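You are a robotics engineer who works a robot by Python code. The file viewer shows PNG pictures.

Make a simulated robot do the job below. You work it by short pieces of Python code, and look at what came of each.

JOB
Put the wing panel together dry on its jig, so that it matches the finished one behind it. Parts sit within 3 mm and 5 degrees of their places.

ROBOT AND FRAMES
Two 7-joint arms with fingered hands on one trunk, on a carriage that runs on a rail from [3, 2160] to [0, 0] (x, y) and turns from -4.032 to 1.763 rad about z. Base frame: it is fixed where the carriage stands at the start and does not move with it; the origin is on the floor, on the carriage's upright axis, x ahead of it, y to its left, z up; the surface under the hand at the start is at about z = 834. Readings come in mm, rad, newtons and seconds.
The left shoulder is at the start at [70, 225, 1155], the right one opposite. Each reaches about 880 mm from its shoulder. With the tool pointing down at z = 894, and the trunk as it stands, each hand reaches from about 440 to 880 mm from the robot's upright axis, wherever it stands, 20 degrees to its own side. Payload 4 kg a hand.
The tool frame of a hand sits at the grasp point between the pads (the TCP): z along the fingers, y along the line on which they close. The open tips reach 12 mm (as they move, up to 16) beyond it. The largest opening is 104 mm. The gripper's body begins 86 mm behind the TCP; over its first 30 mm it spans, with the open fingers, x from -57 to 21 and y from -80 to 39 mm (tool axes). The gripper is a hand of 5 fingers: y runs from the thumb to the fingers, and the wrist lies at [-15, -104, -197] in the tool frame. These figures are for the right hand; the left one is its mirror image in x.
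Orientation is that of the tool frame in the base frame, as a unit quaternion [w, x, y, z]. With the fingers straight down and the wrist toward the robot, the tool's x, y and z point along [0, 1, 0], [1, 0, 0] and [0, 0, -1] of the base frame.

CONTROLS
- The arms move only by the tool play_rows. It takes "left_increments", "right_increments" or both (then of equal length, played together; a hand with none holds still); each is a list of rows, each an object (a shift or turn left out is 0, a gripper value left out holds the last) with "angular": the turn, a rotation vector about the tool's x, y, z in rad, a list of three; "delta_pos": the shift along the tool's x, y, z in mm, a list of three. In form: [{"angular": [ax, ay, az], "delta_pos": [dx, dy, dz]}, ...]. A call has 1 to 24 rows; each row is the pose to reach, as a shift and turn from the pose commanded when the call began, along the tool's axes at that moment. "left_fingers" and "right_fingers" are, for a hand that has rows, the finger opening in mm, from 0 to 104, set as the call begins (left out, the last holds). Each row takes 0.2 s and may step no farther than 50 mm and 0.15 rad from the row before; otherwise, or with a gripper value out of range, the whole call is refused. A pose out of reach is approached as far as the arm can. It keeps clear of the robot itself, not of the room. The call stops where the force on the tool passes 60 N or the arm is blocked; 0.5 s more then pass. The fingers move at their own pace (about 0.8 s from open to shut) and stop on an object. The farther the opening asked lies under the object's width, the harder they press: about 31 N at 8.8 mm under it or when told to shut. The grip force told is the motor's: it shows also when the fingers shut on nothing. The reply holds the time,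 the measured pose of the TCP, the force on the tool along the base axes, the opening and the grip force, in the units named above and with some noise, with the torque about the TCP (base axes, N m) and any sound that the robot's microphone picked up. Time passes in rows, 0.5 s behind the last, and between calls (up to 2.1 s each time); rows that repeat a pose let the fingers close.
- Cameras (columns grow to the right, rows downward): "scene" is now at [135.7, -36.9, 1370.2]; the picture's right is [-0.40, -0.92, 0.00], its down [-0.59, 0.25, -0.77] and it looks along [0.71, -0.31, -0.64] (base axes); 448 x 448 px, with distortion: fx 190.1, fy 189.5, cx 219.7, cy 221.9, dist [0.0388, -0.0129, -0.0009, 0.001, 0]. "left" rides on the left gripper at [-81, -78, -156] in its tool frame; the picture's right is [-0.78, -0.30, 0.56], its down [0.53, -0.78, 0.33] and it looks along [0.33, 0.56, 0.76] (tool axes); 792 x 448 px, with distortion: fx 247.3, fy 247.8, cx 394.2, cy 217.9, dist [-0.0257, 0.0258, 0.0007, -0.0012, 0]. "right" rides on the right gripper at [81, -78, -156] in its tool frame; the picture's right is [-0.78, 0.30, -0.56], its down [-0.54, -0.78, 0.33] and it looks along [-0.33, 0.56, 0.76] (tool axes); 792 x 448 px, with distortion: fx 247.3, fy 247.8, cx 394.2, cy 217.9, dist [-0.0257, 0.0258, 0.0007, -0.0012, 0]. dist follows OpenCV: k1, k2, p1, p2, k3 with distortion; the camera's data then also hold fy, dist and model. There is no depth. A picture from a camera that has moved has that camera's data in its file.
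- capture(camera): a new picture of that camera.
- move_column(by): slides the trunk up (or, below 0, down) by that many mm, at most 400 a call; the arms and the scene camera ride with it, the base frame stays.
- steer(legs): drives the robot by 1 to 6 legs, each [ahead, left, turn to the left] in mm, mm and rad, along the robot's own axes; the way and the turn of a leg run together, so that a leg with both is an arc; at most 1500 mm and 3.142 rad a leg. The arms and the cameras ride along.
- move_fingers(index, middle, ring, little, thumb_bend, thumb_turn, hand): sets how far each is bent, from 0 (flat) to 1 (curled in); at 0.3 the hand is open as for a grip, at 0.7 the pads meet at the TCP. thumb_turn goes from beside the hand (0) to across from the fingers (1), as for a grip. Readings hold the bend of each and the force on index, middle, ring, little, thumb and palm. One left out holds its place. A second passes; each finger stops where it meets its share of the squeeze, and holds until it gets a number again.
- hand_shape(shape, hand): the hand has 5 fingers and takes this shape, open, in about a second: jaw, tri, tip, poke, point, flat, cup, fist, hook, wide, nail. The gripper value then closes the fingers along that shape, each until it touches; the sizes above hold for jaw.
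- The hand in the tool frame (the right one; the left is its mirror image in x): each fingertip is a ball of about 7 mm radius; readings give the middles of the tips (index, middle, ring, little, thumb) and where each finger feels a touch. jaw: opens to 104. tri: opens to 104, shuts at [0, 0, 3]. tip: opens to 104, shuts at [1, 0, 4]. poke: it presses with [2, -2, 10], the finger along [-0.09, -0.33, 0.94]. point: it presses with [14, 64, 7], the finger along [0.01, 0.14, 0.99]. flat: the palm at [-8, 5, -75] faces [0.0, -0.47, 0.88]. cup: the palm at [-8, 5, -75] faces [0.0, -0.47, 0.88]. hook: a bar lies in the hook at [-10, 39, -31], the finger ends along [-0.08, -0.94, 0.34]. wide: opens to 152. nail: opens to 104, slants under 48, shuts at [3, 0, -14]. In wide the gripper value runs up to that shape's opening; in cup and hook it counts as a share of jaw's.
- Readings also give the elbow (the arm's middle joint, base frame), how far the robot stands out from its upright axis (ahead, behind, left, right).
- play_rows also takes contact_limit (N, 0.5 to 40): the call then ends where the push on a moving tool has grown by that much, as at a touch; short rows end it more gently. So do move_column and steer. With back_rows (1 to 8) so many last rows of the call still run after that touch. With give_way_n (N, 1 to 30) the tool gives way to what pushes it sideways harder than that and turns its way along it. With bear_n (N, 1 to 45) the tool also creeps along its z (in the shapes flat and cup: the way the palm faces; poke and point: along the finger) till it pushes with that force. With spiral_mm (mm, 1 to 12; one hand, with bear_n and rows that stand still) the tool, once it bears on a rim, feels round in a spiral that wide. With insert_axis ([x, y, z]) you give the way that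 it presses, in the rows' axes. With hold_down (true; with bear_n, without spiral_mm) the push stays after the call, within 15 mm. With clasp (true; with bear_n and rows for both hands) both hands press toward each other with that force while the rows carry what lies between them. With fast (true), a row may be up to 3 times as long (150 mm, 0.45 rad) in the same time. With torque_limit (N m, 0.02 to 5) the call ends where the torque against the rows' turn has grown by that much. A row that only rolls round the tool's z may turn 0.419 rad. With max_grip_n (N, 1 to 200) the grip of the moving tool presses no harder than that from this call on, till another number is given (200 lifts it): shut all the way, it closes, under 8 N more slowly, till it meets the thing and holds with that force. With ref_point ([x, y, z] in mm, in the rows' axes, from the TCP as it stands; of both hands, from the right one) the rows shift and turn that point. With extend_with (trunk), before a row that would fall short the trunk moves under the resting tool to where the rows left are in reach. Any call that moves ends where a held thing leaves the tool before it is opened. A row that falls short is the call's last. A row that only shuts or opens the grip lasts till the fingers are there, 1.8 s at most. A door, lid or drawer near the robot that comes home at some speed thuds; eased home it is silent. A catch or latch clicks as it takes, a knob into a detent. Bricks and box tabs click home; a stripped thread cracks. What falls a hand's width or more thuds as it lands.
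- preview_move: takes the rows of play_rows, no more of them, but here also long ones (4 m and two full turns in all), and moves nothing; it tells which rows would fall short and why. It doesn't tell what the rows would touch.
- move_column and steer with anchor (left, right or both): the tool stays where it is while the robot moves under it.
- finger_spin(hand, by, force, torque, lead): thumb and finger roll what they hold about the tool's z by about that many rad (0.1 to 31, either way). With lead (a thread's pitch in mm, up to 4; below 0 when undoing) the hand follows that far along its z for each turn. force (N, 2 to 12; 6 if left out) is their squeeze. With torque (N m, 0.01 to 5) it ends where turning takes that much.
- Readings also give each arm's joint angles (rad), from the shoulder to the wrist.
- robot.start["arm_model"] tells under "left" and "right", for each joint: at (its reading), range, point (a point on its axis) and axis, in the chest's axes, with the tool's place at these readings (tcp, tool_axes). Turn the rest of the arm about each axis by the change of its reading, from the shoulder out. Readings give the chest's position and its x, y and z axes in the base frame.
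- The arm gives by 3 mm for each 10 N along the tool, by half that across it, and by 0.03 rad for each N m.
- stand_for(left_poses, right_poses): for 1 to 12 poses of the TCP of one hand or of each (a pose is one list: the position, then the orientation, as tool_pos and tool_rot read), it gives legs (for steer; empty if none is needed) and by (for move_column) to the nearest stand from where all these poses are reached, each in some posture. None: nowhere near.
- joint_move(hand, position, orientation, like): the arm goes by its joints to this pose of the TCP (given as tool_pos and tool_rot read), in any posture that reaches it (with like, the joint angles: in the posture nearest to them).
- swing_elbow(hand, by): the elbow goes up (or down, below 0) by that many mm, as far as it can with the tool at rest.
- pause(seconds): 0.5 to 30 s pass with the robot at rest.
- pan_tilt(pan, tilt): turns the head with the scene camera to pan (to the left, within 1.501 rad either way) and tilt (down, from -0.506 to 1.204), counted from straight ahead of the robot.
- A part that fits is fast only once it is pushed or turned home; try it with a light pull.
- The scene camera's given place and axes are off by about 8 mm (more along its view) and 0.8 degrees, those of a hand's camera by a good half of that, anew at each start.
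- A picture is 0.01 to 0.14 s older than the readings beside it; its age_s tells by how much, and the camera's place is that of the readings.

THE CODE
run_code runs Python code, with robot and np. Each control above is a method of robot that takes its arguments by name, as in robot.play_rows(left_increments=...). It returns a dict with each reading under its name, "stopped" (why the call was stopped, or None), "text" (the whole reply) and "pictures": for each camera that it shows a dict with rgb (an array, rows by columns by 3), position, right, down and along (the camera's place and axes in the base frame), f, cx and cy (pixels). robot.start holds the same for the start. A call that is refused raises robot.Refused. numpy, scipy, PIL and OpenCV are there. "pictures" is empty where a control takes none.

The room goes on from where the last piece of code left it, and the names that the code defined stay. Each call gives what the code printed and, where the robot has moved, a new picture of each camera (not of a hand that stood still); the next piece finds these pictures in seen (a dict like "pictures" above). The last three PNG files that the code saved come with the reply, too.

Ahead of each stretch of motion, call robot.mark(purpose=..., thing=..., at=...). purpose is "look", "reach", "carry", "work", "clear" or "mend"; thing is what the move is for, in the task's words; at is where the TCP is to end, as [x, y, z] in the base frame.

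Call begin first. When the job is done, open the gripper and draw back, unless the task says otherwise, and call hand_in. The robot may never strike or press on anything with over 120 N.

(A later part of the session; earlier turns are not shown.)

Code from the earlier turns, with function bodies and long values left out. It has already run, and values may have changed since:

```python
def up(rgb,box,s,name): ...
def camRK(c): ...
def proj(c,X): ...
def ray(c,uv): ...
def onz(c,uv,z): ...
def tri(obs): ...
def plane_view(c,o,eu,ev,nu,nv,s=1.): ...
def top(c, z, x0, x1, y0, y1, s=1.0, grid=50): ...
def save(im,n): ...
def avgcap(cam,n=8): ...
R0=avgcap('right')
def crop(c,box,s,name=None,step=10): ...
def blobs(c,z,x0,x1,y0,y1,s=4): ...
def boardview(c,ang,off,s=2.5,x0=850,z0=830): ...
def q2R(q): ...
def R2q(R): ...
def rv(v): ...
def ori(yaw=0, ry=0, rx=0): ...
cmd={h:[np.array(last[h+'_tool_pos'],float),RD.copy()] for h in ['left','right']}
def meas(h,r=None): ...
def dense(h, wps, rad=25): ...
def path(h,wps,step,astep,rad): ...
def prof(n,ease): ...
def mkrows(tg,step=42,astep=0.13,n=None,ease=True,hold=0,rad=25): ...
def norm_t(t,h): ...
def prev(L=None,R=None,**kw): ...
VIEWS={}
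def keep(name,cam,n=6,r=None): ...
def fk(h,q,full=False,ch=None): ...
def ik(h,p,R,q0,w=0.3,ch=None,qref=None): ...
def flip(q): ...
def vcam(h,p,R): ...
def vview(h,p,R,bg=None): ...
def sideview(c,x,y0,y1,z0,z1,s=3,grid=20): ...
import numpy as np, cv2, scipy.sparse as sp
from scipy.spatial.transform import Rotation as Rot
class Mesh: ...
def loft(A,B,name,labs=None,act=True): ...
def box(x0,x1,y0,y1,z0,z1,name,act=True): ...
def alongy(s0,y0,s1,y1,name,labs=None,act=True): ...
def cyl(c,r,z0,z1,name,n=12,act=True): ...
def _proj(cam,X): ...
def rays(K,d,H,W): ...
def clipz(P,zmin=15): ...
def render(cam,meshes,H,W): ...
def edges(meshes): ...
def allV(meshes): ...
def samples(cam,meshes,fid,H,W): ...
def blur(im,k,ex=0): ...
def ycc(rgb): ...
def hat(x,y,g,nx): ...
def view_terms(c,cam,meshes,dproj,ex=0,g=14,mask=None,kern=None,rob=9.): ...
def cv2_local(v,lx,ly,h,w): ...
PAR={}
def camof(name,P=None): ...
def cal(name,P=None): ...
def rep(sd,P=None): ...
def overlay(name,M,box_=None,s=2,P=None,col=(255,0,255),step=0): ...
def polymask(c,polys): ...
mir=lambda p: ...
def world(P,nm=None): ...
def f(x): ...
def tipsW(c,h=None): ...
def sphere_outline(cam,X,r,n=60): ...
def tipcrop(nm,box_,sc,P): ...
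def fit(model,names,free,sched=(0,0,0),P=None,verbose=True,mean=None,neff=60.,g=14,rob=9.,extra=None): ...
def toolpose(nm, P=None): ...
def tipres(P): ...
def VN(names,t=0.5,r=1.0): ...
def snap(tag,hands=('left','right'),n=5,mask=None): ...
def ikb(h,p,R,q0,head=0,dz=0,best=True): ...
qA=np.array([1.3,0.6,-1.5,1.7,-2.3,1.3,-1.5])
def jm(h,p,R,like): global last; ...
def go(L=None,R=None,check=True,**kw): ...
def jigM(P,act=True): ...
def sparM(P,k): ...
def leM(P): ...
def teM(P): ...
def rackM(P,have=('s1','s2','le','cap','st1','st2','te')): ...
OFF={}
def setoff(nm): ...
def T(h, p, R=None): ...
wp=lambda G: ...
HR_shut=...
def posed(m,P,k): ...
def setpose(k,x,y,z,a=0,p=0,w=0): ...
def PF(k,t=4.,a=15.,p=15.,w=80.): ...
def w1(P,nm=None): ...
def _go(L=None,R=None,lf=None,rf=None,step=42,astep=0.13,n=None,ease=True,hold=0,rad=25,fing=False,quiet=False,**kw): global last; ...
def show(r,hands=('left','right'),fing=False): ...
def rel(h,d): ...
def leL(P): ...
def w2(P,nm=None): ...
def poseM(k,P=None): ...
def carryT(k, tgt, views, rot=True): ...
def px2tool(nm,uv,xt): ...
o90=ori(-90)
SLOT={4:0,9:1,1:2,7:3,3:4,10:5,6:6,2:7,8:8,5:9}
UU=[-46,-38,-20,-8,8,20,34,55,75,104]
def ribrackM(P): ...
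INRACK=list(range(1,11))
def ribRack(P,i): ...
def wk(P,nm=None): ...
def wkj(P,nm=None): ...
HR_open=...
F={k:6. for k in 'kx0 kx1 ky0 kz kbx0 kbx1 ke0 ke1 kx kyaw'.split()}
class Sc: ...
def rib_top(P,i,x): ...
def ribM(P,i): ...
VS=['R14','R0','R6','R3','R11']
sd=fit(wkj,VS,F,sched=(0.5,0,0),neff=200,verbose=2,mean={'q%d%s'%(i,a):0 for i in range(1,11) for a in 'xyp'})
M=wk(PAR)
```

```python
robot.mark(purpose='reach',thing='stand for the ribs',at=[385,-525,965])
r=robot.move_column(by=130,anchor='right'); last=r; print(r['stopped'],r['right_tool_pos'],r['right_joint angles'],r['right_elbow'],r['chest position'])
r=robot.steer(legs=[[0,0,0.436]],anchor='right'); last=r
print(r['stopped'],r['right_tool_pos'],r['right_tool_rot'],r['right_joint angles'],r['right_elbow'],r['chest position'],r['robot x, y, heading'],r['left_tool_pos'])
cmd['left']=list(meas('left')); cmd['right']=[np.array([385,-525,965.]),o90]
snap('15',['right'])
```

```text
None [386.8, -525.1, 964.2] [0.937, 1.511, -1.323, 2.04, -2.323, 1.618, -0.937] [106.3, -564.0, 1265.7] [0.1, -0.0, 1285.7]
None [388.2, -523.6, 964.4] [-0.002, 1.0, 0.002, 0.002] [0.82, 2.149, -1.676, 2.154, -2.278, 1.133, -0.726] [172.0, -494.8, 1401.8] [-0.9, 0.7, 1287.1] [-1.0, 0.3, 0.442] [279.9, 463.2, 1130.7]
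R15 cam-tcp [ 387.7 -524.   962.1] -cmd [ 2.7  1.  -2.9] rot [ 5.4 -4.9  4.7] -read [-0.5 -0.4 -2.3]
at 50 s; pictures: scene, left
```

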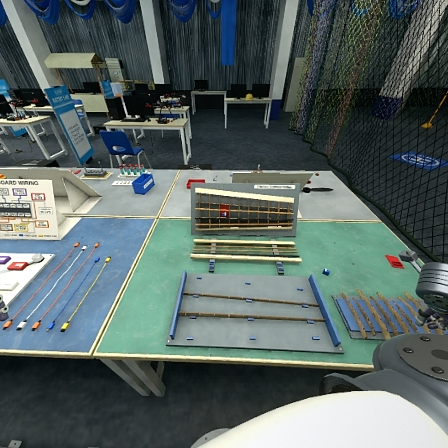

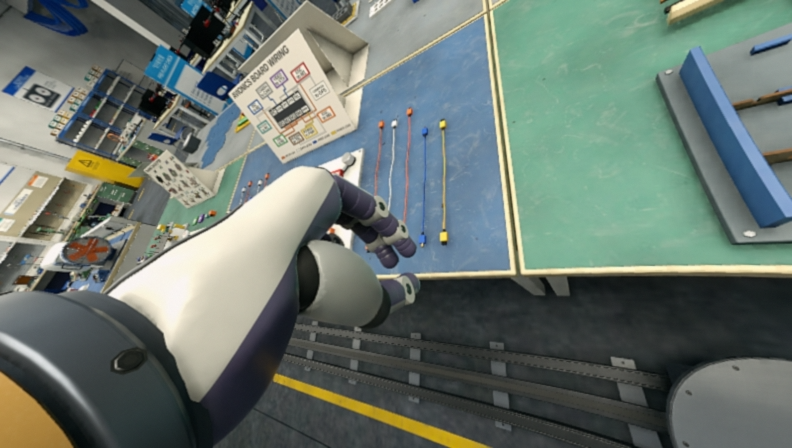

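```python
def prevlong(h,wps):
    p0,R0_=cmd[h]
    rows=[{'delta_pos':[float(x) for x in R0_.T@(np.array(p)-p0)],'angular':[float(x) for x in Rot.from_matrix(R0_.T@R).as_rotvec()]} for p,R in wps]
    r=robot.preview_move(**{h+'_increments':rows}); print(r['text'].split('\nright fingertips')[0].split('\nleft fingertips')[0])
prevlong('right',[((478,-493,895),o90),((478,-493,860),o90),((478,-493,915),o90),((478,-200,915),o90),((478,154,915),o90),((478,154,860),o90),((478,154,915),o90),((478,-660,915),o90),((478,-660,860),o90)])
```

```text
every row is in reach
at 50 s; pictures: scene
```

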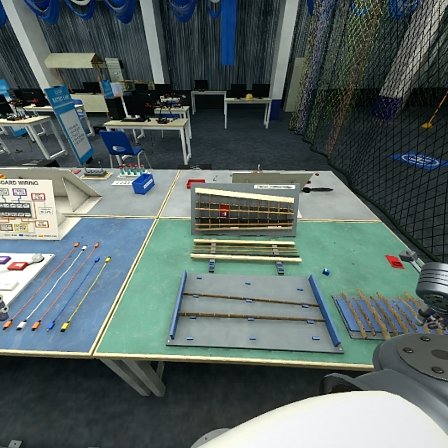

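```python
GRIP={1:(28,24.),2:(28,22.),3:(28,21.),4:(27,20.),5:(26,19.),6:(25,18.5),7:(23,17.7),8:(22,17.),9:(21,16.5),10:(19.5,16.2)}
def rackpose(i,P=None):
    P=P or PAR; Rz=rv([0,0,P['kyaw']*1e-3]); c=np.array([470,-570,0.])
    return Rz@(np.array([P['kx']+P.get('q%dx'%i,0),P['ky0']-P['kp']*SLOT[i]+P.get('q%dy'%i,0),P['kz']])-c)+c
def griptarget(i):
    gx,gz=GRIP[i]; return rackpose(i)+[gx,-0.5+PAR['kyaw']*1e-3*gx,gz+3.5]
print(griptarget(1))
robot.mark(purpose='reach',thing='rib R1',at=griptarget(1).tolist())
r=go(R=(griptarget(1)+[-1.5,-0.5,26],o90)); print(r['right_joint angles'])
snap('16',['right'])
RACKF={k:s_ for k,s_ in dict(kx0=.5,kx1=.5,ky0=.5,kz=.5,kbx0=.5,kbx1=.5,kx=.5,kyaw=1.5,kp=.1,kh=.5,un=.5,ut=.5,ks=.02,u1=.6,u2=.4,n1w=.5,n1d=.8,n2d=.8,ncw=.5,ncd=.6,bsd=.6,kg=.3).items()}
RACKF.update({'H%d'%j:.8 for j in range(10)})
F=dict(RACKF);F.update(VN(['R14','R15','R16'],1.0,2.5)); F.update(q1x=.5,q1y=.3,q1p=10)
sd=fit(wkj,['R14','R15','R16'],F,sched=(1.5,1,0.5,0),neff=200,verbose=2); rep(sd)
setoff('R16');print(toolpose('R16')[0],OFF['right'][0],griptarget(1))
```

```text
[ 470.243 -493.98   861.084]
t 51.0 stopped: None
  right [ 471.2 -494.5  888.6] err [ 2.5 -0.   1.5] F [0.8, -0.9, -0.3] T [-0.02, -0.04, -0.01] gap 10.2 grip 0.0
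[0.81, 1.785, -1.646, 1.892, -2.267, 1.201, -0.646]
R16 cam-tcp [ 472.  -494.7  888.1] -cmd [ 3.3 -0.2  1. ] rot [ 2.4 -4.4  4.5] -read [ 0.8 -0.2 -0.5]
0 [('R14', 34644, 6.1), ('R15', 34276, 6.1), ('R16', 25497, 6.3)] max step q1p 2.56
kx0 397.68(0.30), kx1 541.50(0.26), ky0 -427.33(0.39), kz 833.11(0.41), kbx0 416.41(0.26), kbx1 522.74(0.24), kx 441.98(0.25), kyaw -1.63(1.04), kp 33.28(0.06), kh 7.07(0.22), un -45.16(0.31), ut 104.39(0.26), ks 0.87(0.01), u1 -26.83(0.30), u2 39.81(0.19), n1w 7.08(0.24), n1d 3.69(0.56), n2d 3.66(0.44), ncw 9.60(0.32), ncd 4.71(0.40), bsd 8.02(0.42), kg 5.80(0.08), H0 15.35(0.58), H1 18.73(0.55), H2 23.86(0.46), H3 25.24(0.41), H4 25.29(0.38), H5 24.84(0.36), H6 23.31(0.32), H7 20.03(0.26), H8 15.65(0.28), H9 7.81(0.36), R14.tx -0.13(0.53), R14.ty 1.14(0.46), R14.tz -0.65(0.48), R14.rx -0.39(1.13), R14.ry 0.73(1.80), R14.rz 1.47(1.13), R15.tx 0.93(0.53), R15.ty 1.09(0.46), R15.tz 1.66(0.49), R15.rx -2.58(1.10), R15.ry -0.91(1.79), R15.rz -1.90(1.14), R16.tx -1.28(0.44), R16.ty 0.45(0.42), R16.tz 0.87(0.46), R16.rx -1.86(1.10), R16.ry 0.16(1.87), R16.rz -2.34(1.13), q1x -0.08(0.25), q1y -0.27(0.10), q1p -7.58(5.06)
[ 470.558 -494.343  889.086] [1.816 0.138 2.002] [ 470.023 -494.65   860.609]
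at 51 s; pictures: scene, right
```

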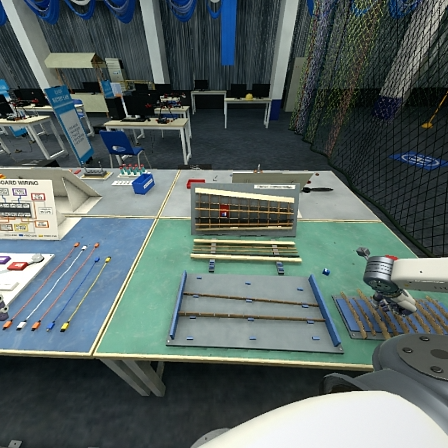

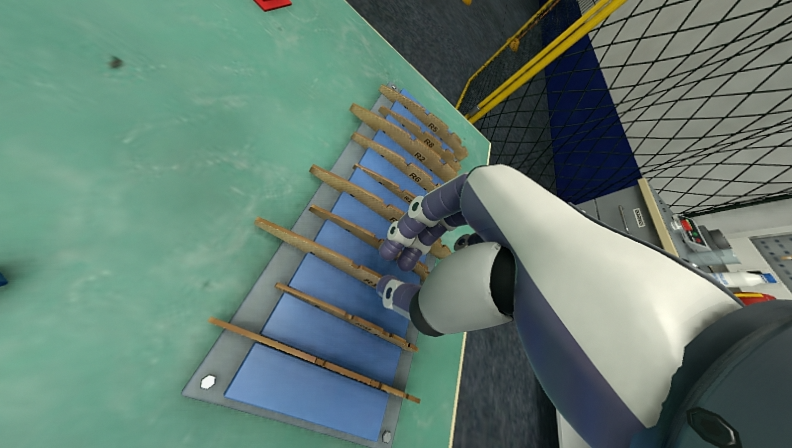

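```python
def ribtarget(i,P=None):
    P=P or PAR; s=(5.5-i)*P['pit']
    p1,R1_=poseM('S1');p2,R2_=poseM('S2')
    a=p1+R1_@[0,s,7]; b=p2+R2_@[0,s/np.cos(0.0576),7]
    yaw=np.arctan2(b[1]-a[1],b[0]-a[0]); x=(a[0]+b[0]-(P['d0']+P['d1']*1e-3*s))/2
    return np.array([x,a[1],(P['S1_z']+P['S2_z'])/2]),yaw*1e3
def mainh(i): return (PAR['h1r']+PAR['h1t'])/2+(PAR['h1r']-PAR['h1t'])/2*(5.5-i)*50/PAR['sL']
print(ribtarget(1),ribtarget(10))
def grab(i,N=8):
    t=T('right',griptarget(i),cmd['right'][1])
    robot.mark(purpose='reach',thing='rib R%d'%i,at=t[0].tolist())
    r=go(R=[(np.r_[t[0][:2],(t[0][2]*.4+cmd['right'][0][2]*.6)],None),t],step=6,contact_limit=4,rad=5)
    if r['stopped']: return False
    r=go(R=rel('right',[0,0,0]),rf=0,n=1,max_grip_n=N,fing=True); return True
ok=grab(1)
if ok:
    snap('17',['right'])
    tg,yw=ribtarget(1); hov=tg+[GRIP[1][0],-0.6,GRIP[1][1]+3.5+mainh(1)+5]-OFF['right'][0]
    robot.mark(purpose='carry',thing='rib R1',at=hov.tolist())
    p=cmd['right'][0]
    r=go(R=[rel('right',[0,0,22]),(p+[0,25,62],None),(np.r_[hov[0],hov[1]-35,p[2]+62],None),(hov,None)],step=45,rad=20)
    print(r['right_joint angles'])
    snap('18',['right'])
```

```text
(array([440.59 , 154.342, 832.909]), np.float64(-6.211419340386112)) (array([ 440.008, -295.601,  832.909]), np.float64(-8.811358756382397))
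t 52.8 stopped: None
  right [ 472.  -491.9  859.4] err [3.8 2.9 0.8] F [-0.2, -0.6, 0.3] T [0.01, -0.02, 0.02] gap 10.2 grip 0.0
t 53.8 stopped: None
  right [ 472.1 -492.2  859.6] err [3.9 2.6 1. ] F [-0.14, -0.26, 0.39] T [-0.01, 0.04, 0.03] gap 1.7 grip 7.5
    ff [1.9, 4.0, 0.0, 0.0, 5.0, 0.0] tips [[7.3, 6.5, 3.7], [-9.3, 6.0, 3.7], [-0.8, -7.9, 2.2]]
   right_touch : [[7.5, 0.4, 4.9], [-8.5, 0.9, 4.6], None, None, [0.1, -2.8, 2.6]]
R17 cam-tcp [ 470.8 -493.3  857.6] -cmd [ 2.6  1.5 -1. ] rot [ 2.5 -2.   3.9] -read [-1.3 -1.1 -2. ]
t 57.9 stopped: None
  right [467.2 156.7 889.9] err [ 0.4  3.1 -0.1] F [-0.1, -0.8, 0.6] T [0.01, 0.01, 0.01] gap 0.5 grip 7.9
   right_touch : [[8.2, 0.7, 3.1], [-8.0, 0.2, 3.8], None, None, [-1.2, -1.4, 3.0]]
[1.398, 0.051, -1.958, 1.241, -1.555, 1.784, 0.089]
R18 cam-tcp [468.5 156.5 890.3] -cmd [1.8 2.9 0.3] rot [ 0.8 -2.9  5. ] -read [ 1.3 -0.2  0.4]
at 58 s; pictures: scene, right
```

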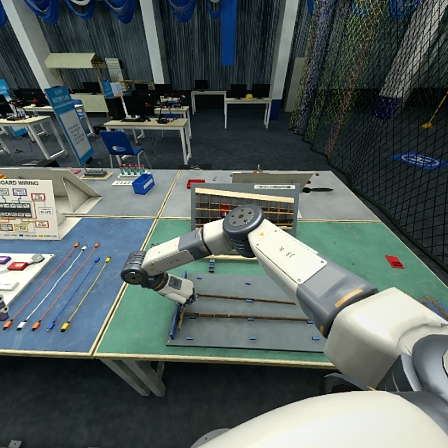

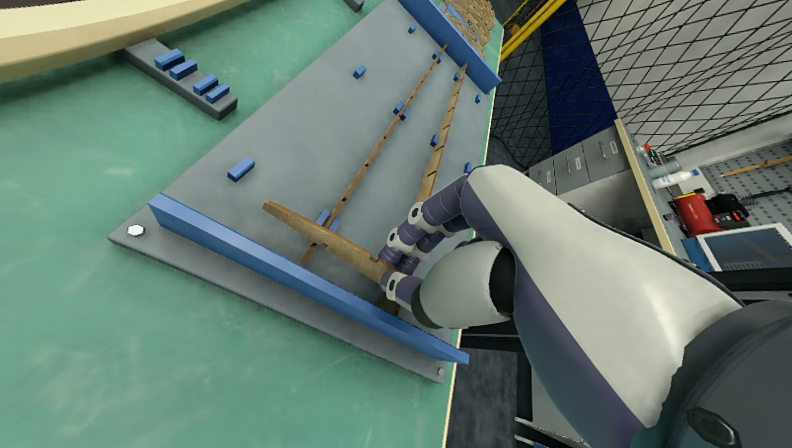

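```python
HAVE=['cap','st1','st2','te']; ONJIG=[]
def jigworld(P,extra=()):
    M=jigM(P)+rackM(P,HAVE)+posed(sparM(P,1),P,'S1')+posed(sparM(P,2),P,'S2')+posed(leL(P),P,'LE')
    for i in list(ONJIG)+list(extra): M+=posed(ribM(P,i),P,'B%d'%i)
    return M
def pinch_extra(k,nm,i,sig=(1.5,0.5,1.0)):
    gx,gz=GRIP[i]
    def f(P):
        p,R=poseM(k,P); tp,tR=toolpose(nm,P); g=R.T@(tp+tR@np.array([0,-0.7,3.4])-p)
        return (g-[gx,0,gz])/np.array(sig)
    return f
def fitrib(i,nm,init=None,sched=(2,1,0.5,0,0),more=None,img=True,sig=(2.5,0.6,1.5)):
    k='B%d'%i; gx,gz=GRIP[i]
    tp,tR=toolpose(nm)
    if init is None:
        Rr=tR@o90.T@INH[1]; p=tp+tR@np.array([0,-0.7,3.4])-Rr@(np.array([gx,0,gz])+INH[0]); e=Rot.from_matrix(Rr).as_euler('ZXY')*1e3
        setpose(k,*p,*e)
    else: setpose(k,*init)
    F={k+'_x':5,k+'_y':5,k+'_z':5,k+'_a':60,k+'_p':80,k+'_w':60}; F.update(VN([nm],1.5,3.)); F.update(more or {})
    model=lambda P,n=None: jigworld(P,[i] if i not in ONJIG else [])
    ex=pinch_extra(k,nm,i,sig) if sig else None
    sd=fit(model,[nm],F,sched=sched,neff=100,verbose=False,extra=ex); rep(sd)
    p,R=poseM(k); tp,tR=toolpose(nm); g=R.T@(tp+tR@np.array([0,-0.7,3.4])-p)
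    tg,yw=ribtarget(i)
    print('rms',VIEWS[nm]['_T']['rms'][0].round(1),'pinch in rib',g.round(1),'rel rot',(Rot.from_matrix((tR@o90.T).T@R).as_euler('ZXY')*1e3).round(0),'to target',(tg-p).round(2),'yaw tgt',round(yw,1))
    if img: save(overlay(nm,model(PAR),(230,170,450,340),5),'a.png')
    return sd
INH=[np.zeros(3),rv([0.05,0,0])]
sd=fitrib(1,'R18')
```

```text
B1_x 439.14(0.30), B1_y 161.05(0.71), B1_z 860.45(1.30), B1_a -44.86(9.86), B1_p 66.56(14.52), B1_w -16.59(18.40), R18.tx 0.25(0.16), R18.ty 0.35(0.07), R18.tz -0.54(0.14), R18.rx -2.07(0.36), R18.ry -0.73(0.61), R18.rz -2.26(0.30)
rms 7.0 pinch in rib [30.2 -0.6 25.6] rel rot [-48.  68. -13.] to target [  1.45  -6.7  -27.54] yaw tgt -6.2
at 58 s; pictures: a.png
```

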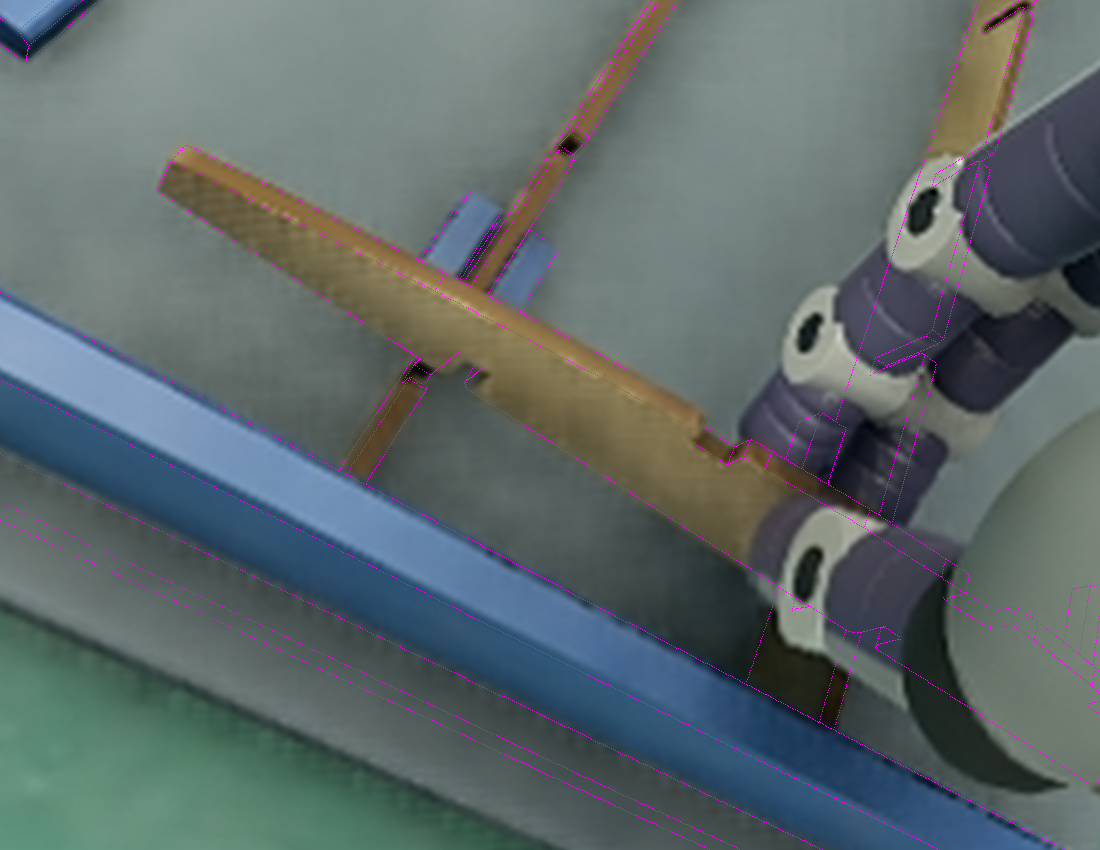

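```python
GM={}
def fitgrip(i,nm,img=False):
    k='B%d'%i; p=rackpose(i); setpose(k,*p,PAR['kyaw'],30,0)
    def model(P,n=None): return ribrackM(P)+[ribRack(P,j) for j in INRACK if j!=i]+posed(ribM(P,i),P,k)
    F={k+'_x':1,k+'_y':2,k+'_z':.3,k+'_a':40,k+'_p':100,k+'_w':4}; F.update(VN([nm],1.5,3.))
    sd=fit(model,[nm],F,sched=(1.5,1,0.5,0),neff=100,verbose=False); rep(sd)
    p,R=poseM(k); tp,tR=toolpose(nm); g=R.T@(tp+tR@np.array([0,-0.7,3.4])-p); e=Rot.from_matrix((tR@o90.T).T@R).as_euler('ZXY')*1e3
    GM[i]=(g,e); print('grip in rib',g.round(1),'rel rot',e.round(0),'off',(tp-VIEWS[nm]['cmd'][0]).round(1))
    if img: save(overlay(nm,model(PAR),(230,170,450,340),5),'b.png')
fitgrip(1,'R17',True)
def pinch_extra(k,nm,i,sig):
    g0,e0=GM[i]
    def f(P):
        p,R=poseM(k,P); tp,tR=toolpose(nm,P); g=R.T@(tp+tR@np.array([0,-0.7,3.4])-p); e=Rot.from_matrix((tR@o90.T).T@R).as_euler('ZXY')*1e3
        return np.r_[(g-g0)/np.array(sig[:3]),(e[2]-e0[2])/sig[3]]
    return f
sd=fitrib(1,'R18',sig=(0.5,0.6,0.5,5))
```

```text
B1_x 441.88(0.52), B1_y -492.05(0.94), B1_z 833.11(0.30), B1_a -33.12(7.99), B1_p -15.20(21.10), B1_w -0.52(3.95), R17.tx -0.72(0.24), R17.ty 0.69(0.12), R17.tz 2.49(0.17), R17.rx -2.24(0.72), R17.ry -2.75(1.47), R17.rz -0.75(0.36)
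grip in rib [28.6  0.4 23.6] rel rot [-36. -16.   4.] off [2.3 1.9 1.5]
B1_x 439.36(0.25), B1_y 161.39(0.58), B1_z 862.43(0.51), B1_a -49.58(5.38), B1_p 60.82(15.61), B1_w 2.20(4.76), R18.tx 0.26(0.16), R18.ty 0.37(0.07), R18.tz -0.60(0.14), R18.rx -2.21(0.35), R18.ry -0.81(0.60), R18.rz -2.37(0.30)
rms 7.0 pinch in rib [29.5 -1.  24.2] rel rot [-52.  62.   6.] to target [  1.23  -7.04 -29.52] yaw tgt -6.2
at 58 s; pictures: b.png, a.png
```

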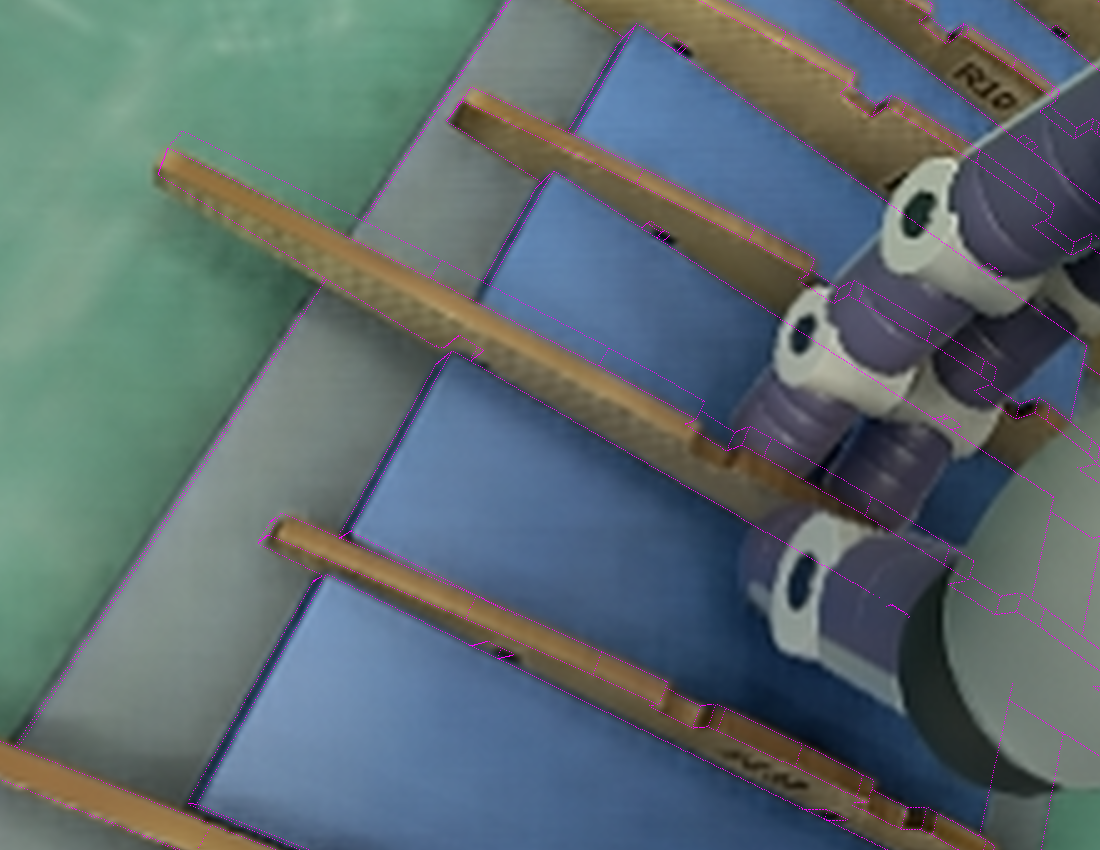

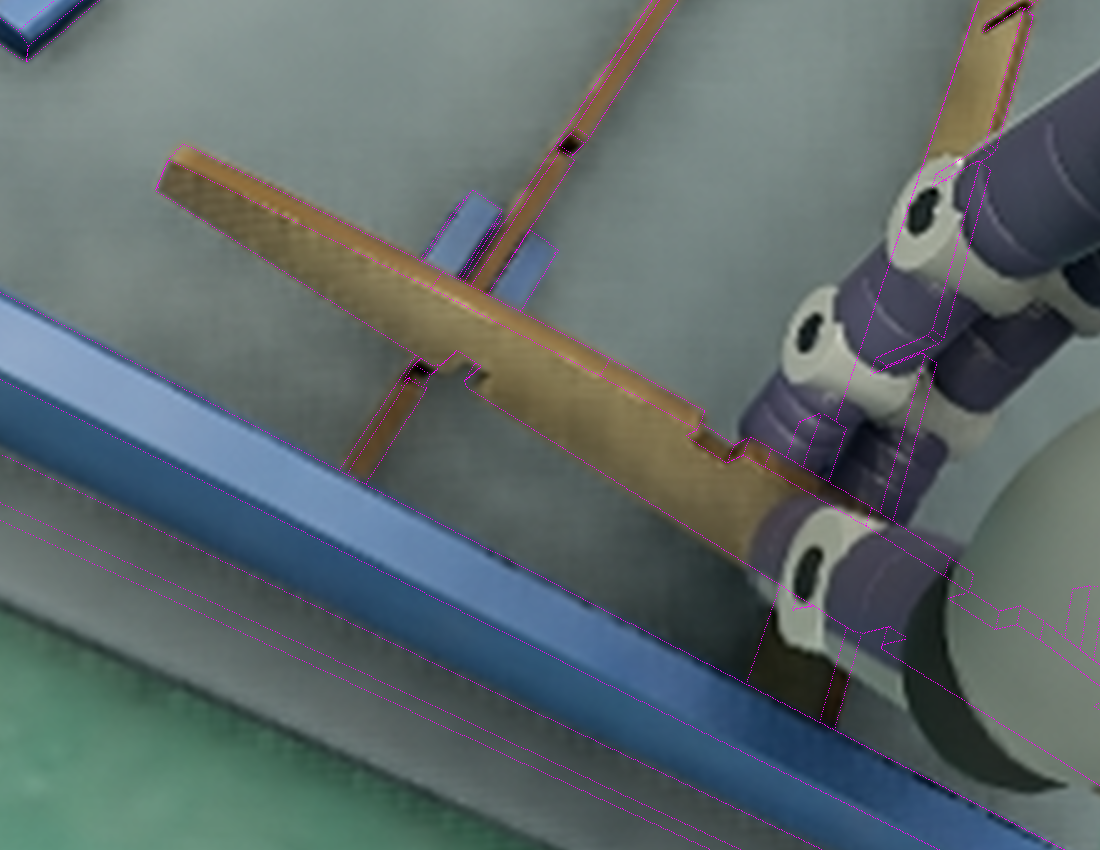

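```python
def ribcmd(i,nm,z,lean=0,dx=0,dy=0):
    tg,yw=ribtarget(i); return carryT('B%d'%i,(tg[0]+dx,tg[1]+dy,tg[2]+z,yw,lean,0),[nm])['right']
def inhand(i,nm):
    p,R=poseM('B%d'%i); tp,tR=toolpose(nm); return tR.T@(p-tp),tR.T@R
def frominhand(nm,ih):
    tp,tR=toolpose(nm); return list(tp+tR@ih[0])+list(Rot.from_matrix(tR@ih[1]).as_euler('ZXY')*1e3)
ih=inhand(1,'R18')
t=ribcmd(1,'R18',mainh(1)+2.0,25)
robot.mark(purpose='carry',thing='rib R1',at=t[0].tolist())
r=go(R=t,n=3)
snap('19',['right'])
sd=fitrib(1,'R19',init=frominhand('R19',ih),sched=(1,0.5,0,0),sig=(0.5,0.6,0.5,5))
```

```text
t 59.0 stopped: None
  right [468.1 151.1 890.4] err [-0.   2.3  1.2] F [0.0, 1.0, 0.1] T [0.02, 0.01, -0.02] gap 0.5 grip 8.2
   right_touch : [[9.2, 0.9, 3.0], [-7.5, 0.4, 3.9], None, None, [-0.5, -3.3, 3.3]]
R19 cam-tcp [469.  150.4 890. ] -cmd [0.8 1.6 0.9] rot [ 1.2 -3.   1.5] -read [ 0.9 -0.7 -0.4]
B1_x 439.88(0.27), B1_y 155.59(0.61), B1_z 863.06(0.51), B1_a -37.26(5.53), B1_p 73.73(16.67), B1_w -2.76(4.70), R19.tx 0.06(0.14), R19.ty 0.52(0.06), R19.tz 0.35(0.14), R19.rx -0.08(0.32), R19.ry 0.17(0.56), R19.rz -2.25(0.28)
rms 7.0 pinch in rib [29.1 -1.1 24. ] rel rot [-80. 108.   3.] to target [  0.71  -1.25 -30.15] yaw tgt -6.2
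at 59 s; pictures: scene, right, a.png
```

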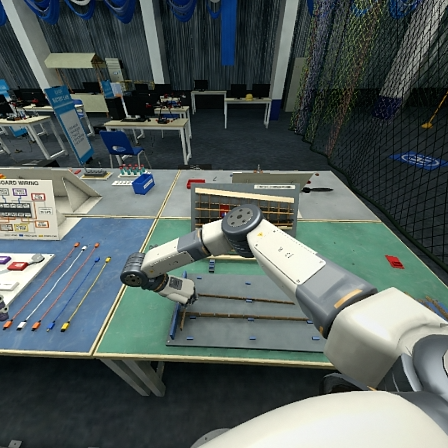

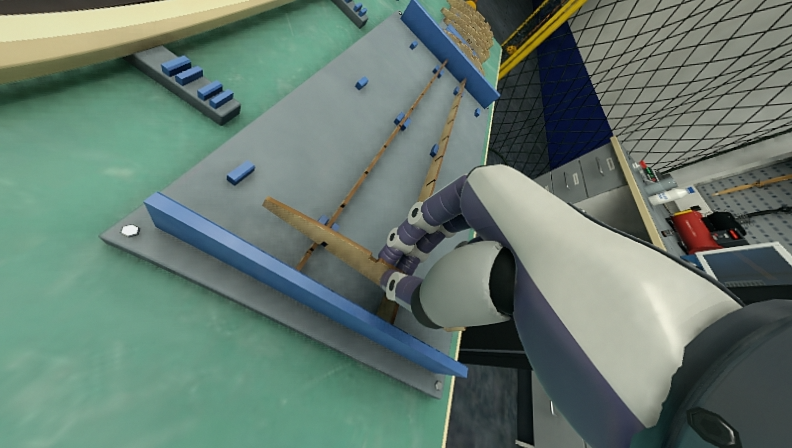

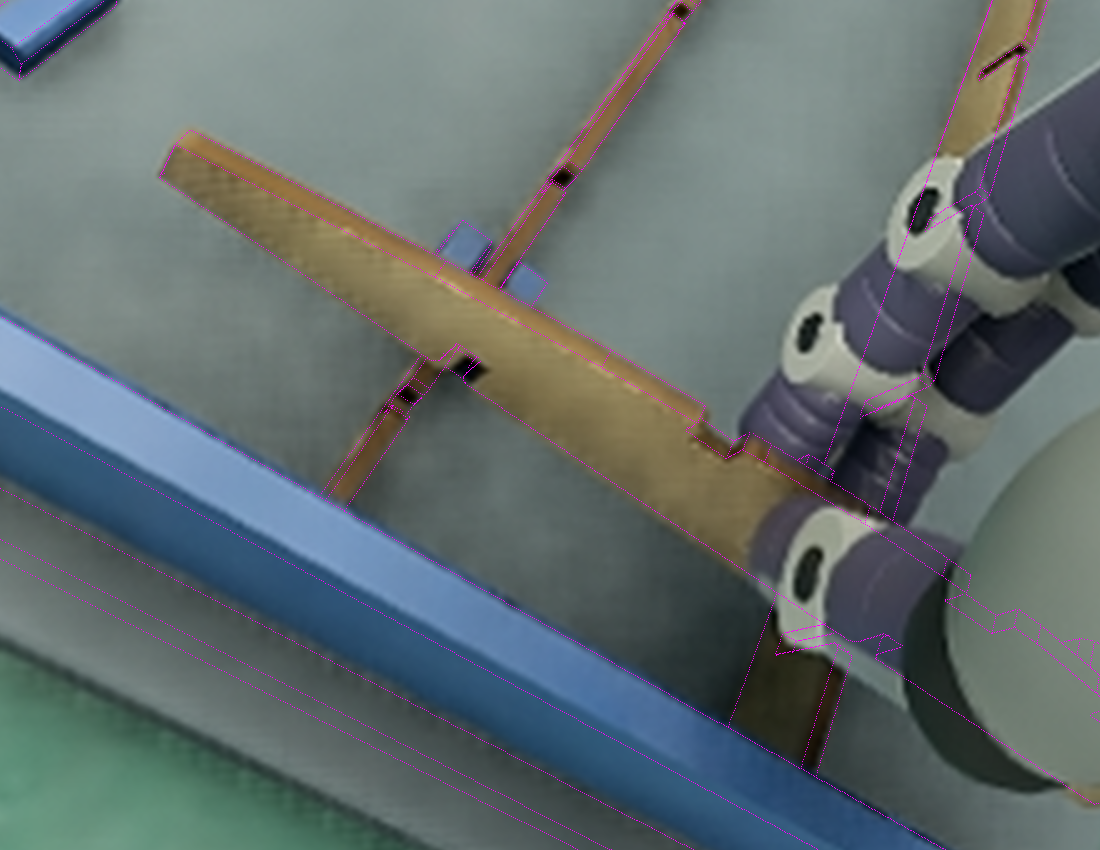

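```python
for nm in ['R17','R18','R19']:
    d=VIEWS[nm]['rd']; print(nm,d['clock'],[d['right_fingertips'][j] for j in (0,1,4)],d['right_finger forces'],d['right_bend'],d['right_grip_force'])
save(np.hstack([crop(VIEWS[n],(360,215,440,315),6) for n in ['R17','R18','R19']]),'a.png')
```

```text
R17 53.8 [[7.3, 6.5, 3.7], [-9.3, 6.0, 3.7], [-0.8, -7.9, 2.2]] [1.9, 4.0, 0.0, 0.0, 5.0, 0.0] [0.7, 0.7, 0.96, 0.97, 0.69, 1.0] 7.5
R18 57.9 [[8.0, 6.1, 3.5], [-8.1, 5.2, 3.8], [-0.8, -7.9, 2.2]] [2.6, 4.4, 0.0, 0.0, 6.7, 0.0] [0.7, 0.7, 1.0, 1.0, 0.69, 1.0] 7.9
R19 59.0 [[7.8, 6.9, 3.2], [-9.6, 5.0, 3.5], [-0.8, -7.9, 2.2]] [2.7, 4.1, 0.0, 0.0, 6.7, 0.1] [0.7, 0.71, 1.0, 1.0, 0.69, 1.0] 8.2
at 59 s; pictures: a.png
```

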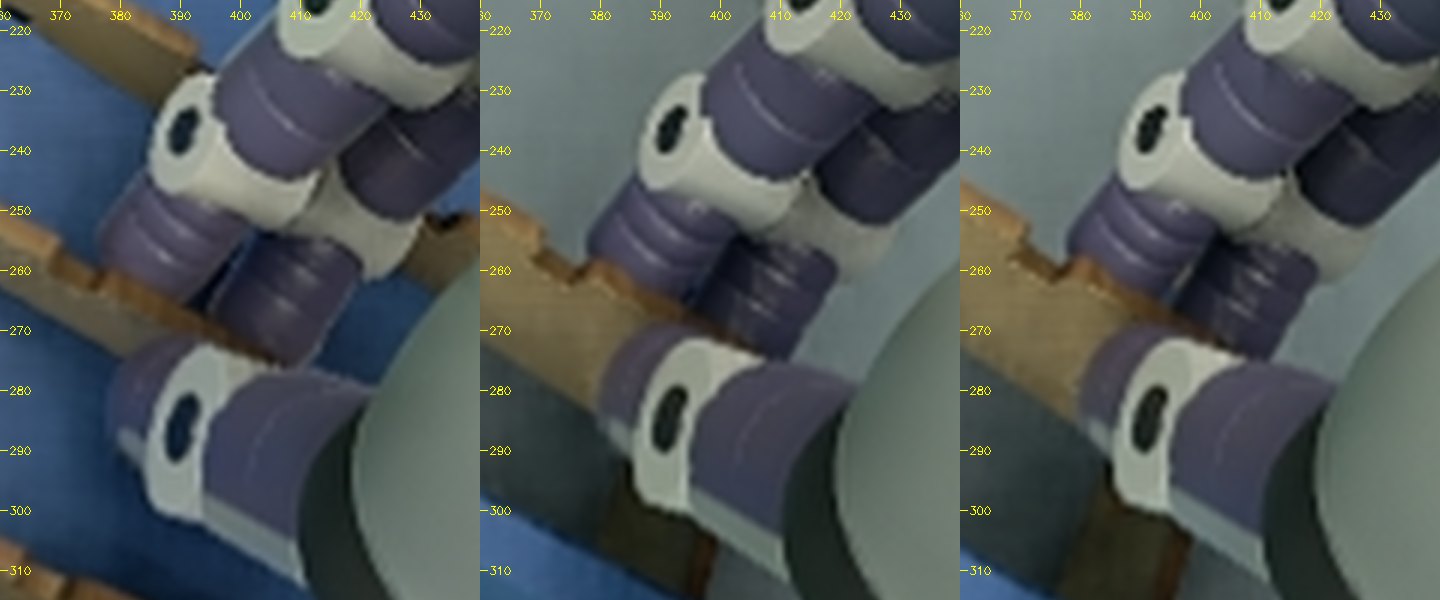

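```python
ih=inhand(1,'R19')
r=robot.pause(seconds=1.0); last=r; show(r,['right'],True)
snap('20',['right'])
sd=fitrib(1,'R20',init=frominhand('R20',ih),sched=(1,0.5,0,0),sig=(0.5,0.6,0.5,5),img=False)
```

```text
t 60.0 stopped: None
  right [468.  151.  890.3] err [-0.1  2.2  1.1] F [-0.33, -0.07, 0.2] T [0.01, -0.01, 0.0] gap 1.0 grip 7.9
    ff [2.7, 4.0, 0.1, 0.0, 6.5, 0.0] tips [[7.8, 6.9, 3.2], [-9.6, 5.0, 3.5], [-0.8, -7.9, 2.2]]
   right_touch : [[9.6, 1.0, 2.9], [-8.9, 0.1, 3.7], None, None, [-0.9, -1.9, 2.5]]
R20 cam-tcp [468.9 150.3 889.9] -cmd [0.7 1.5 0.8] rot [ 1.4 -2.8  0.8] -read [ 0.9 -0.7 -0.4]
B1_x 439.20(0.27), B1_y 154.83(0.59), B1_z 862.79(0.51), B1_a -28.40(5.38), B1_p 68.66(16.24), B1_w 0.72(4.67), R20.tx 0.05(0.15), R20.ty 0.45(0.06), R20.tz 0.29(0.14), R20.rx -0.07(0.33), R20.ry -0.03(0.56), R20.rz -2.28(0.29)
rms 6.9 pinch in rib [29.6 -0.8 24.2] rel rot [-71. 103.   6.] to target [  1.39  -0.49 -29.89] yaw tgt -6.2
at 60 s; pictures: scene
```

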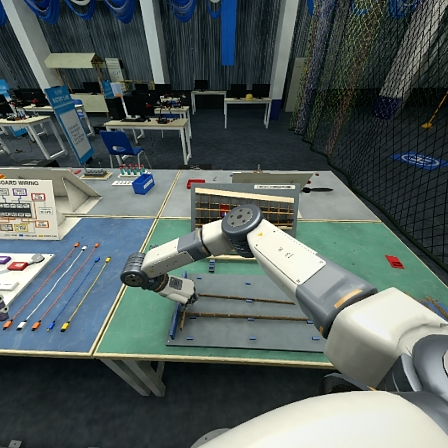

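```python
ih=inhand(1,'R20')
t1=ribcmd(1,'R20',mainh(1)+1.5,30);t2=ribcmd(1,'R20',0,30)
robot.mark(purpose='carry',thing='rib R1',at=t2[0].tolist())
r=go(R=[t1,t2],step=3.5,astep=0.03,contact_limit=2.5,rad=1,hold=1,fing=True)
snap('21',['right'])
sd=fitrib(1,'R21',init=frominhand('R21',ih),sched=(1.5,1,0.5,0,0),sig=(0.7,0.8,0.7,15))
```

```text
t 62.5 stopped: stopped in row 10 (right hand): the force on the tool changed by as much as
  right [470.4 153.  871.4] err [ 0.8  2.9 -0. ] F [0.9, 0.8, 1.7] T [0.02, 0.02, 0.0] gap 0.2 grip 8.0
    ff [2.7, 3.5, 0.0, 0.0, 6.3, 0.0] tips [[7.8, 6.9, 3.2], [-9.6, 5.0, 3.5], [-0.9, -8.1, 1.9]]
   right_touch : [[9.2, 1.3, 3.2], [-7.9, -0.2, 3.1], None, None, [-1.3, -2.5, 2.6]]
R21 cam-tcp [471.2 151.4 871.5] -cmd [1.7 1.4 0.1] rot [ 2.6 -2.9 -0. ] -read [ 0.8 -1.6  0.1]
B1_x 442.32(0.18), B1_y 155.96(0.58), B1_z 842.36(0.73), B1_a -28.83(6.45), B1_p 29.33(10.45), B1_w -6.45(9.49), R21.tx 0.04(0.13), R21.ty 1.31(0.05), R21.tz -1.43(0.12), R21.rx -1.64(0.28), R21.ry -1.06(0.50), R21.rz -1.89(0.27)
rms 7.0 pinch in rib [29.1 -1.4 24.2] rel rot [-93. 103.   3.] to target [-1.73 -1.62 -9.45] yaw tgt -6.2
at 62 s; pictures: scene, right, a.png
```

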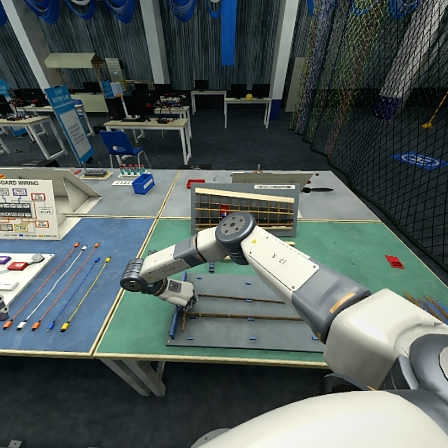

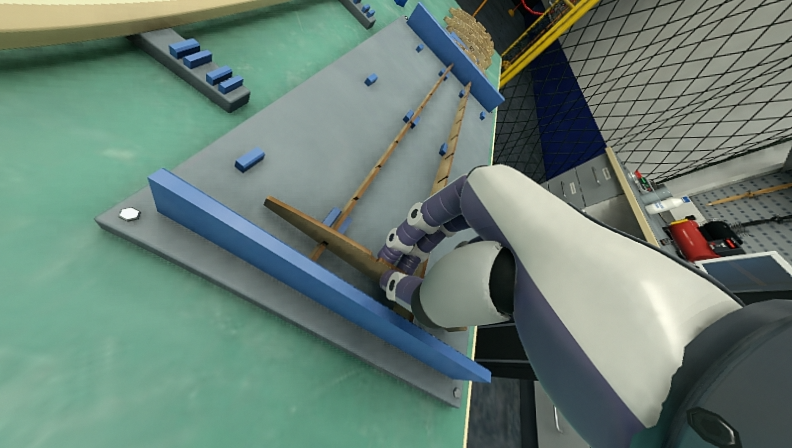

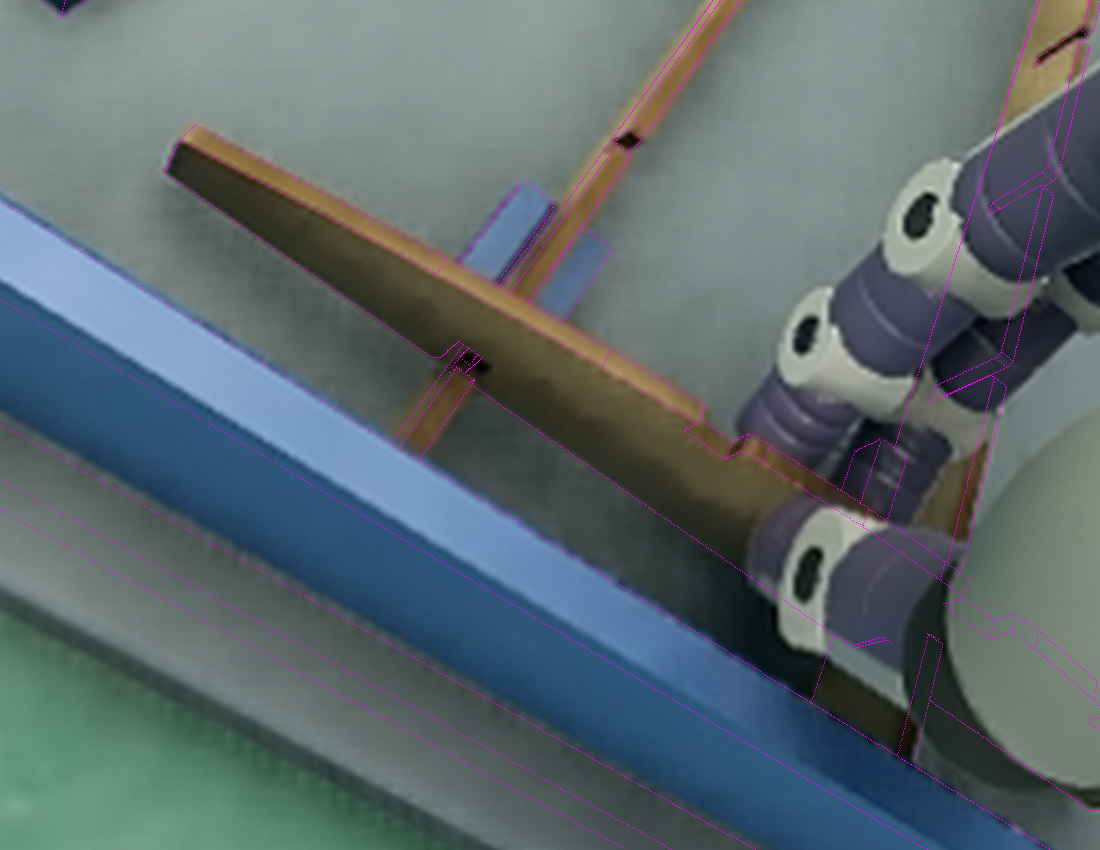

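```python
ih=inhand(1,'R21')
r=go(R=[rel('right',[-1.6,-0.5,0.3]),rel('right',[-1.6,-0.5,-8.5])],step=1.6,contact_limit=3,rad=0.5,hold=1,fing=True)
snap('22',['right'])
sd=fitrib(1,'R22',init=frominhand('R22',ih),sched=(1,0.5,0,0),sig=(1,1,2,15))
```

```text
t 64.0 stopped: stopped in row 5 (right hand): the force on the tool changed by as much as 
  right [468.6 151.5 871. ] err [-0.6  1.6 -0.5] F [2.1, 1.4, 1.1] T [-0.01, 0.01, 0.05] gap 0.1 grip 7.8
    ff [2.8, 3.4, 0.0, 0.0, 6.7, 0.0] tips [[7.8, 6.9, 3.2], [-9.6, 5.0, 3.5], [-0.1, -7.0, 3.0]]
   right_touch : [[8.4, 1.2, 3.3], [-8.1, -0.4, 2.9], None, None, [-1.4, -3.3, 2.7]]
R22 cam-tcp [469.6 150.7 871.4] -cmd [ 0.4  0.8 -0.1] rot [ 1.4 -1.6 -0.1] -read [ 1.  -0.8  0.4]
B1_x 441.84(0.28), B1_y 155.86(0.56), B1_z 842.17(1.00), B1_a -45.16(6.39), B1_p 56.69(10.59), B1_w -22.63(10.09), R22.tx 0.27(0.13), R22.ty 0.69(0.05), R22.tz -0.53(0.12), R22.rx -0.03(0.28), R22.ry -2.62(0.50), R22.rz -2.44(0.28)
rms 6.9 pinch in rib [28.9 -1.1 24.6] rel rot [-109.  129.  -12.] to target [-1.25 -1.52 -9.26] yaw tgt -6.2
at 64 s; pictures: scene, a.png
```

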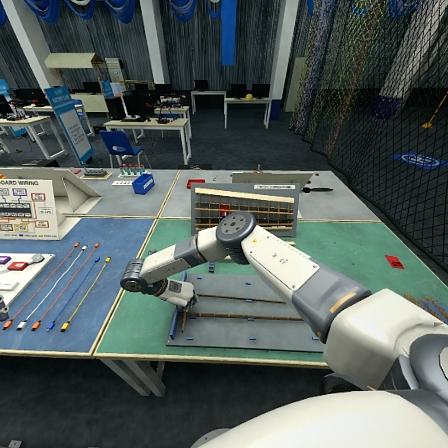

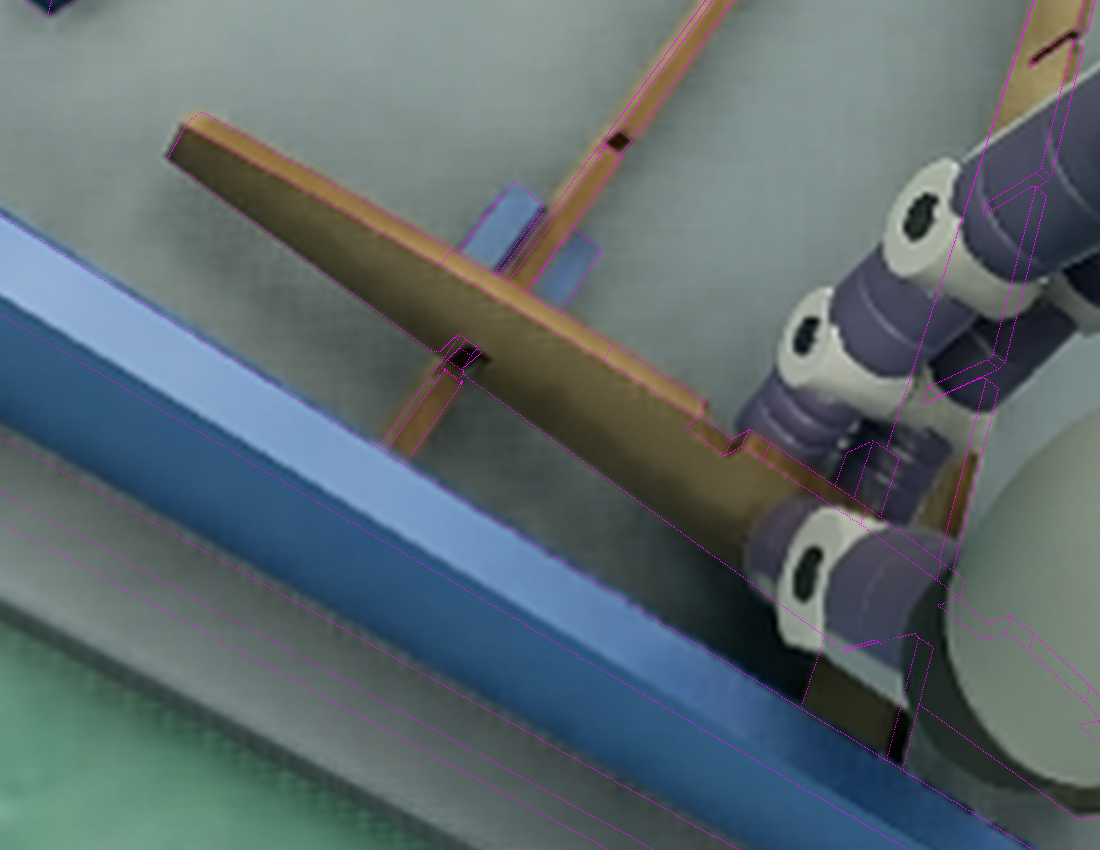

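```python
VS=['R18','R19','R21','R22']
F=VN(VS,1.5,3.); F.update(S1_y=1,S2_y=1,S1_x=.5,S2_x=.5,S1_w=30,S2_w=30,S1_z=.5,S2_z=.5,wi=1,ww=1,wh=1,pyL=10,wx1=1,wx0=1,px1=1,px0=1,zt=2,LE_x=2,LE_a=5,wc=.5,st=.3,jy=.5)
for nm in VS:
    m=polymask(VIEWS[nm],[HR_shut]); cv2.line(m,(268,205),(385,275),0,30); VIEWS[nm]['mask']=m
sd=fit(lambda P,n=None: jigworld(P),VS,F,sched=(2,1,0.5,0,0),neff=100,verbose=2); rep(sd)
for nm in VS: VIEWS[nm]['mask']=polymask(VIEWS[nm],[HR_shut])
sd=fitrib(1,'R22',init=frominhand('R22',ih),sched=(1,0.5,0,0),sig=(1,1,2,15),img=False)
M=jigworld(PAR,[1])
save(np.vstack([np.hstack([crop(VIEWS['R22'],(295,205,355,275),12),overlay('R22',M,(295,205,355,275),12)]),np.hstack([crop(VIEWS['R22'],(375,280,435,335),12),overlay('R22',M,(375,280,435,335),12)])]),'a.png')
```

```text
0 [('R18', 31145, 6.1), ('R19', 33366, 6.2), ('R21', 32787, 6.2), ('R22', 32778, 6.2)] max step S2_w 8.26
0 [('R18', 31061, 6.0), ('R19', 33305, 6.1), ('R21', 32700, 6.1), ('R22', 32664, 6.1)] max step S2_w 2.18
R18.tx 0.56(0.18), R18.ty -0.74(0.08), R18.tz -0.38(0.15), R18.rx -2.62(0.41), R18.ry 0.96(0.66), R18.rz -1.12(0.30), R19.tx 0.17(0.16), R19.ty 0.03(0.08), R19.tz 0.46(0.15), R19.rx -1.15(0.37), R19.ry 0.97(0.61), R19.rz -1.35(0.27), R21.tx 0.11(0.13), R21.ty 0.78(0.07), R21.tz -1.39(0.12), R21.rx -2.61(0.31), R21.ry 0.21(0.53), R21.rz -0.57(0.25), R22.tx 0.40(0.14), R22.ty 0.24(0.07), R22.tz -0.33(0.12), R22.rx -0.83(0.31), R22.ry -1.39(0.54), R22.rz -1.32(0.26), S1_y -71.18(0.52), S2_y -71.60(0.34), S1_x 441.18(0.23), S2_x 506.85(0.14), S1_w -14.43(11.09), S2_w -30.96(10.92), S1_z 833.21(0.32), S2_z 833.23(0.34), wi 251.95(0.27), ww 6.69(0.25), wh 37.21(0.07), pyL 264.58(0.16), wx1 606.03(0.07), wx0 364.88(0.23), px1 619.93(0.07), px0 351.87(0.42), zt 819.98(0.11), LE_x 697.08(0.08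), LE_a -11.49(0.45), wc -0.30(0.24), st 200.53(0.14), jy -72.27(0.14)
B1_x 441.90(0.25), B1_y 155.20(0.58), B1_z 842.68(1.02), B1_a -43.33(6.48), B1_p 54.50(10.27), B1_w -21.66(10.17), R22.tx 0.37(0.12), R22.ty 0.24(0.03), R22.tz -0.33(0.10), R22.rx -0.85(0.24), R22.ry -1.47(0.43), R22.rz -1.30(0.25)
rms 6.1 pinch in rib [28.8 -1.2 24.4] rel rot [-108.  128.  -12.] to target [-0.92 -1.4  -9.46] yaw tgt -5.4
at 64 s; pictures: a.png
```

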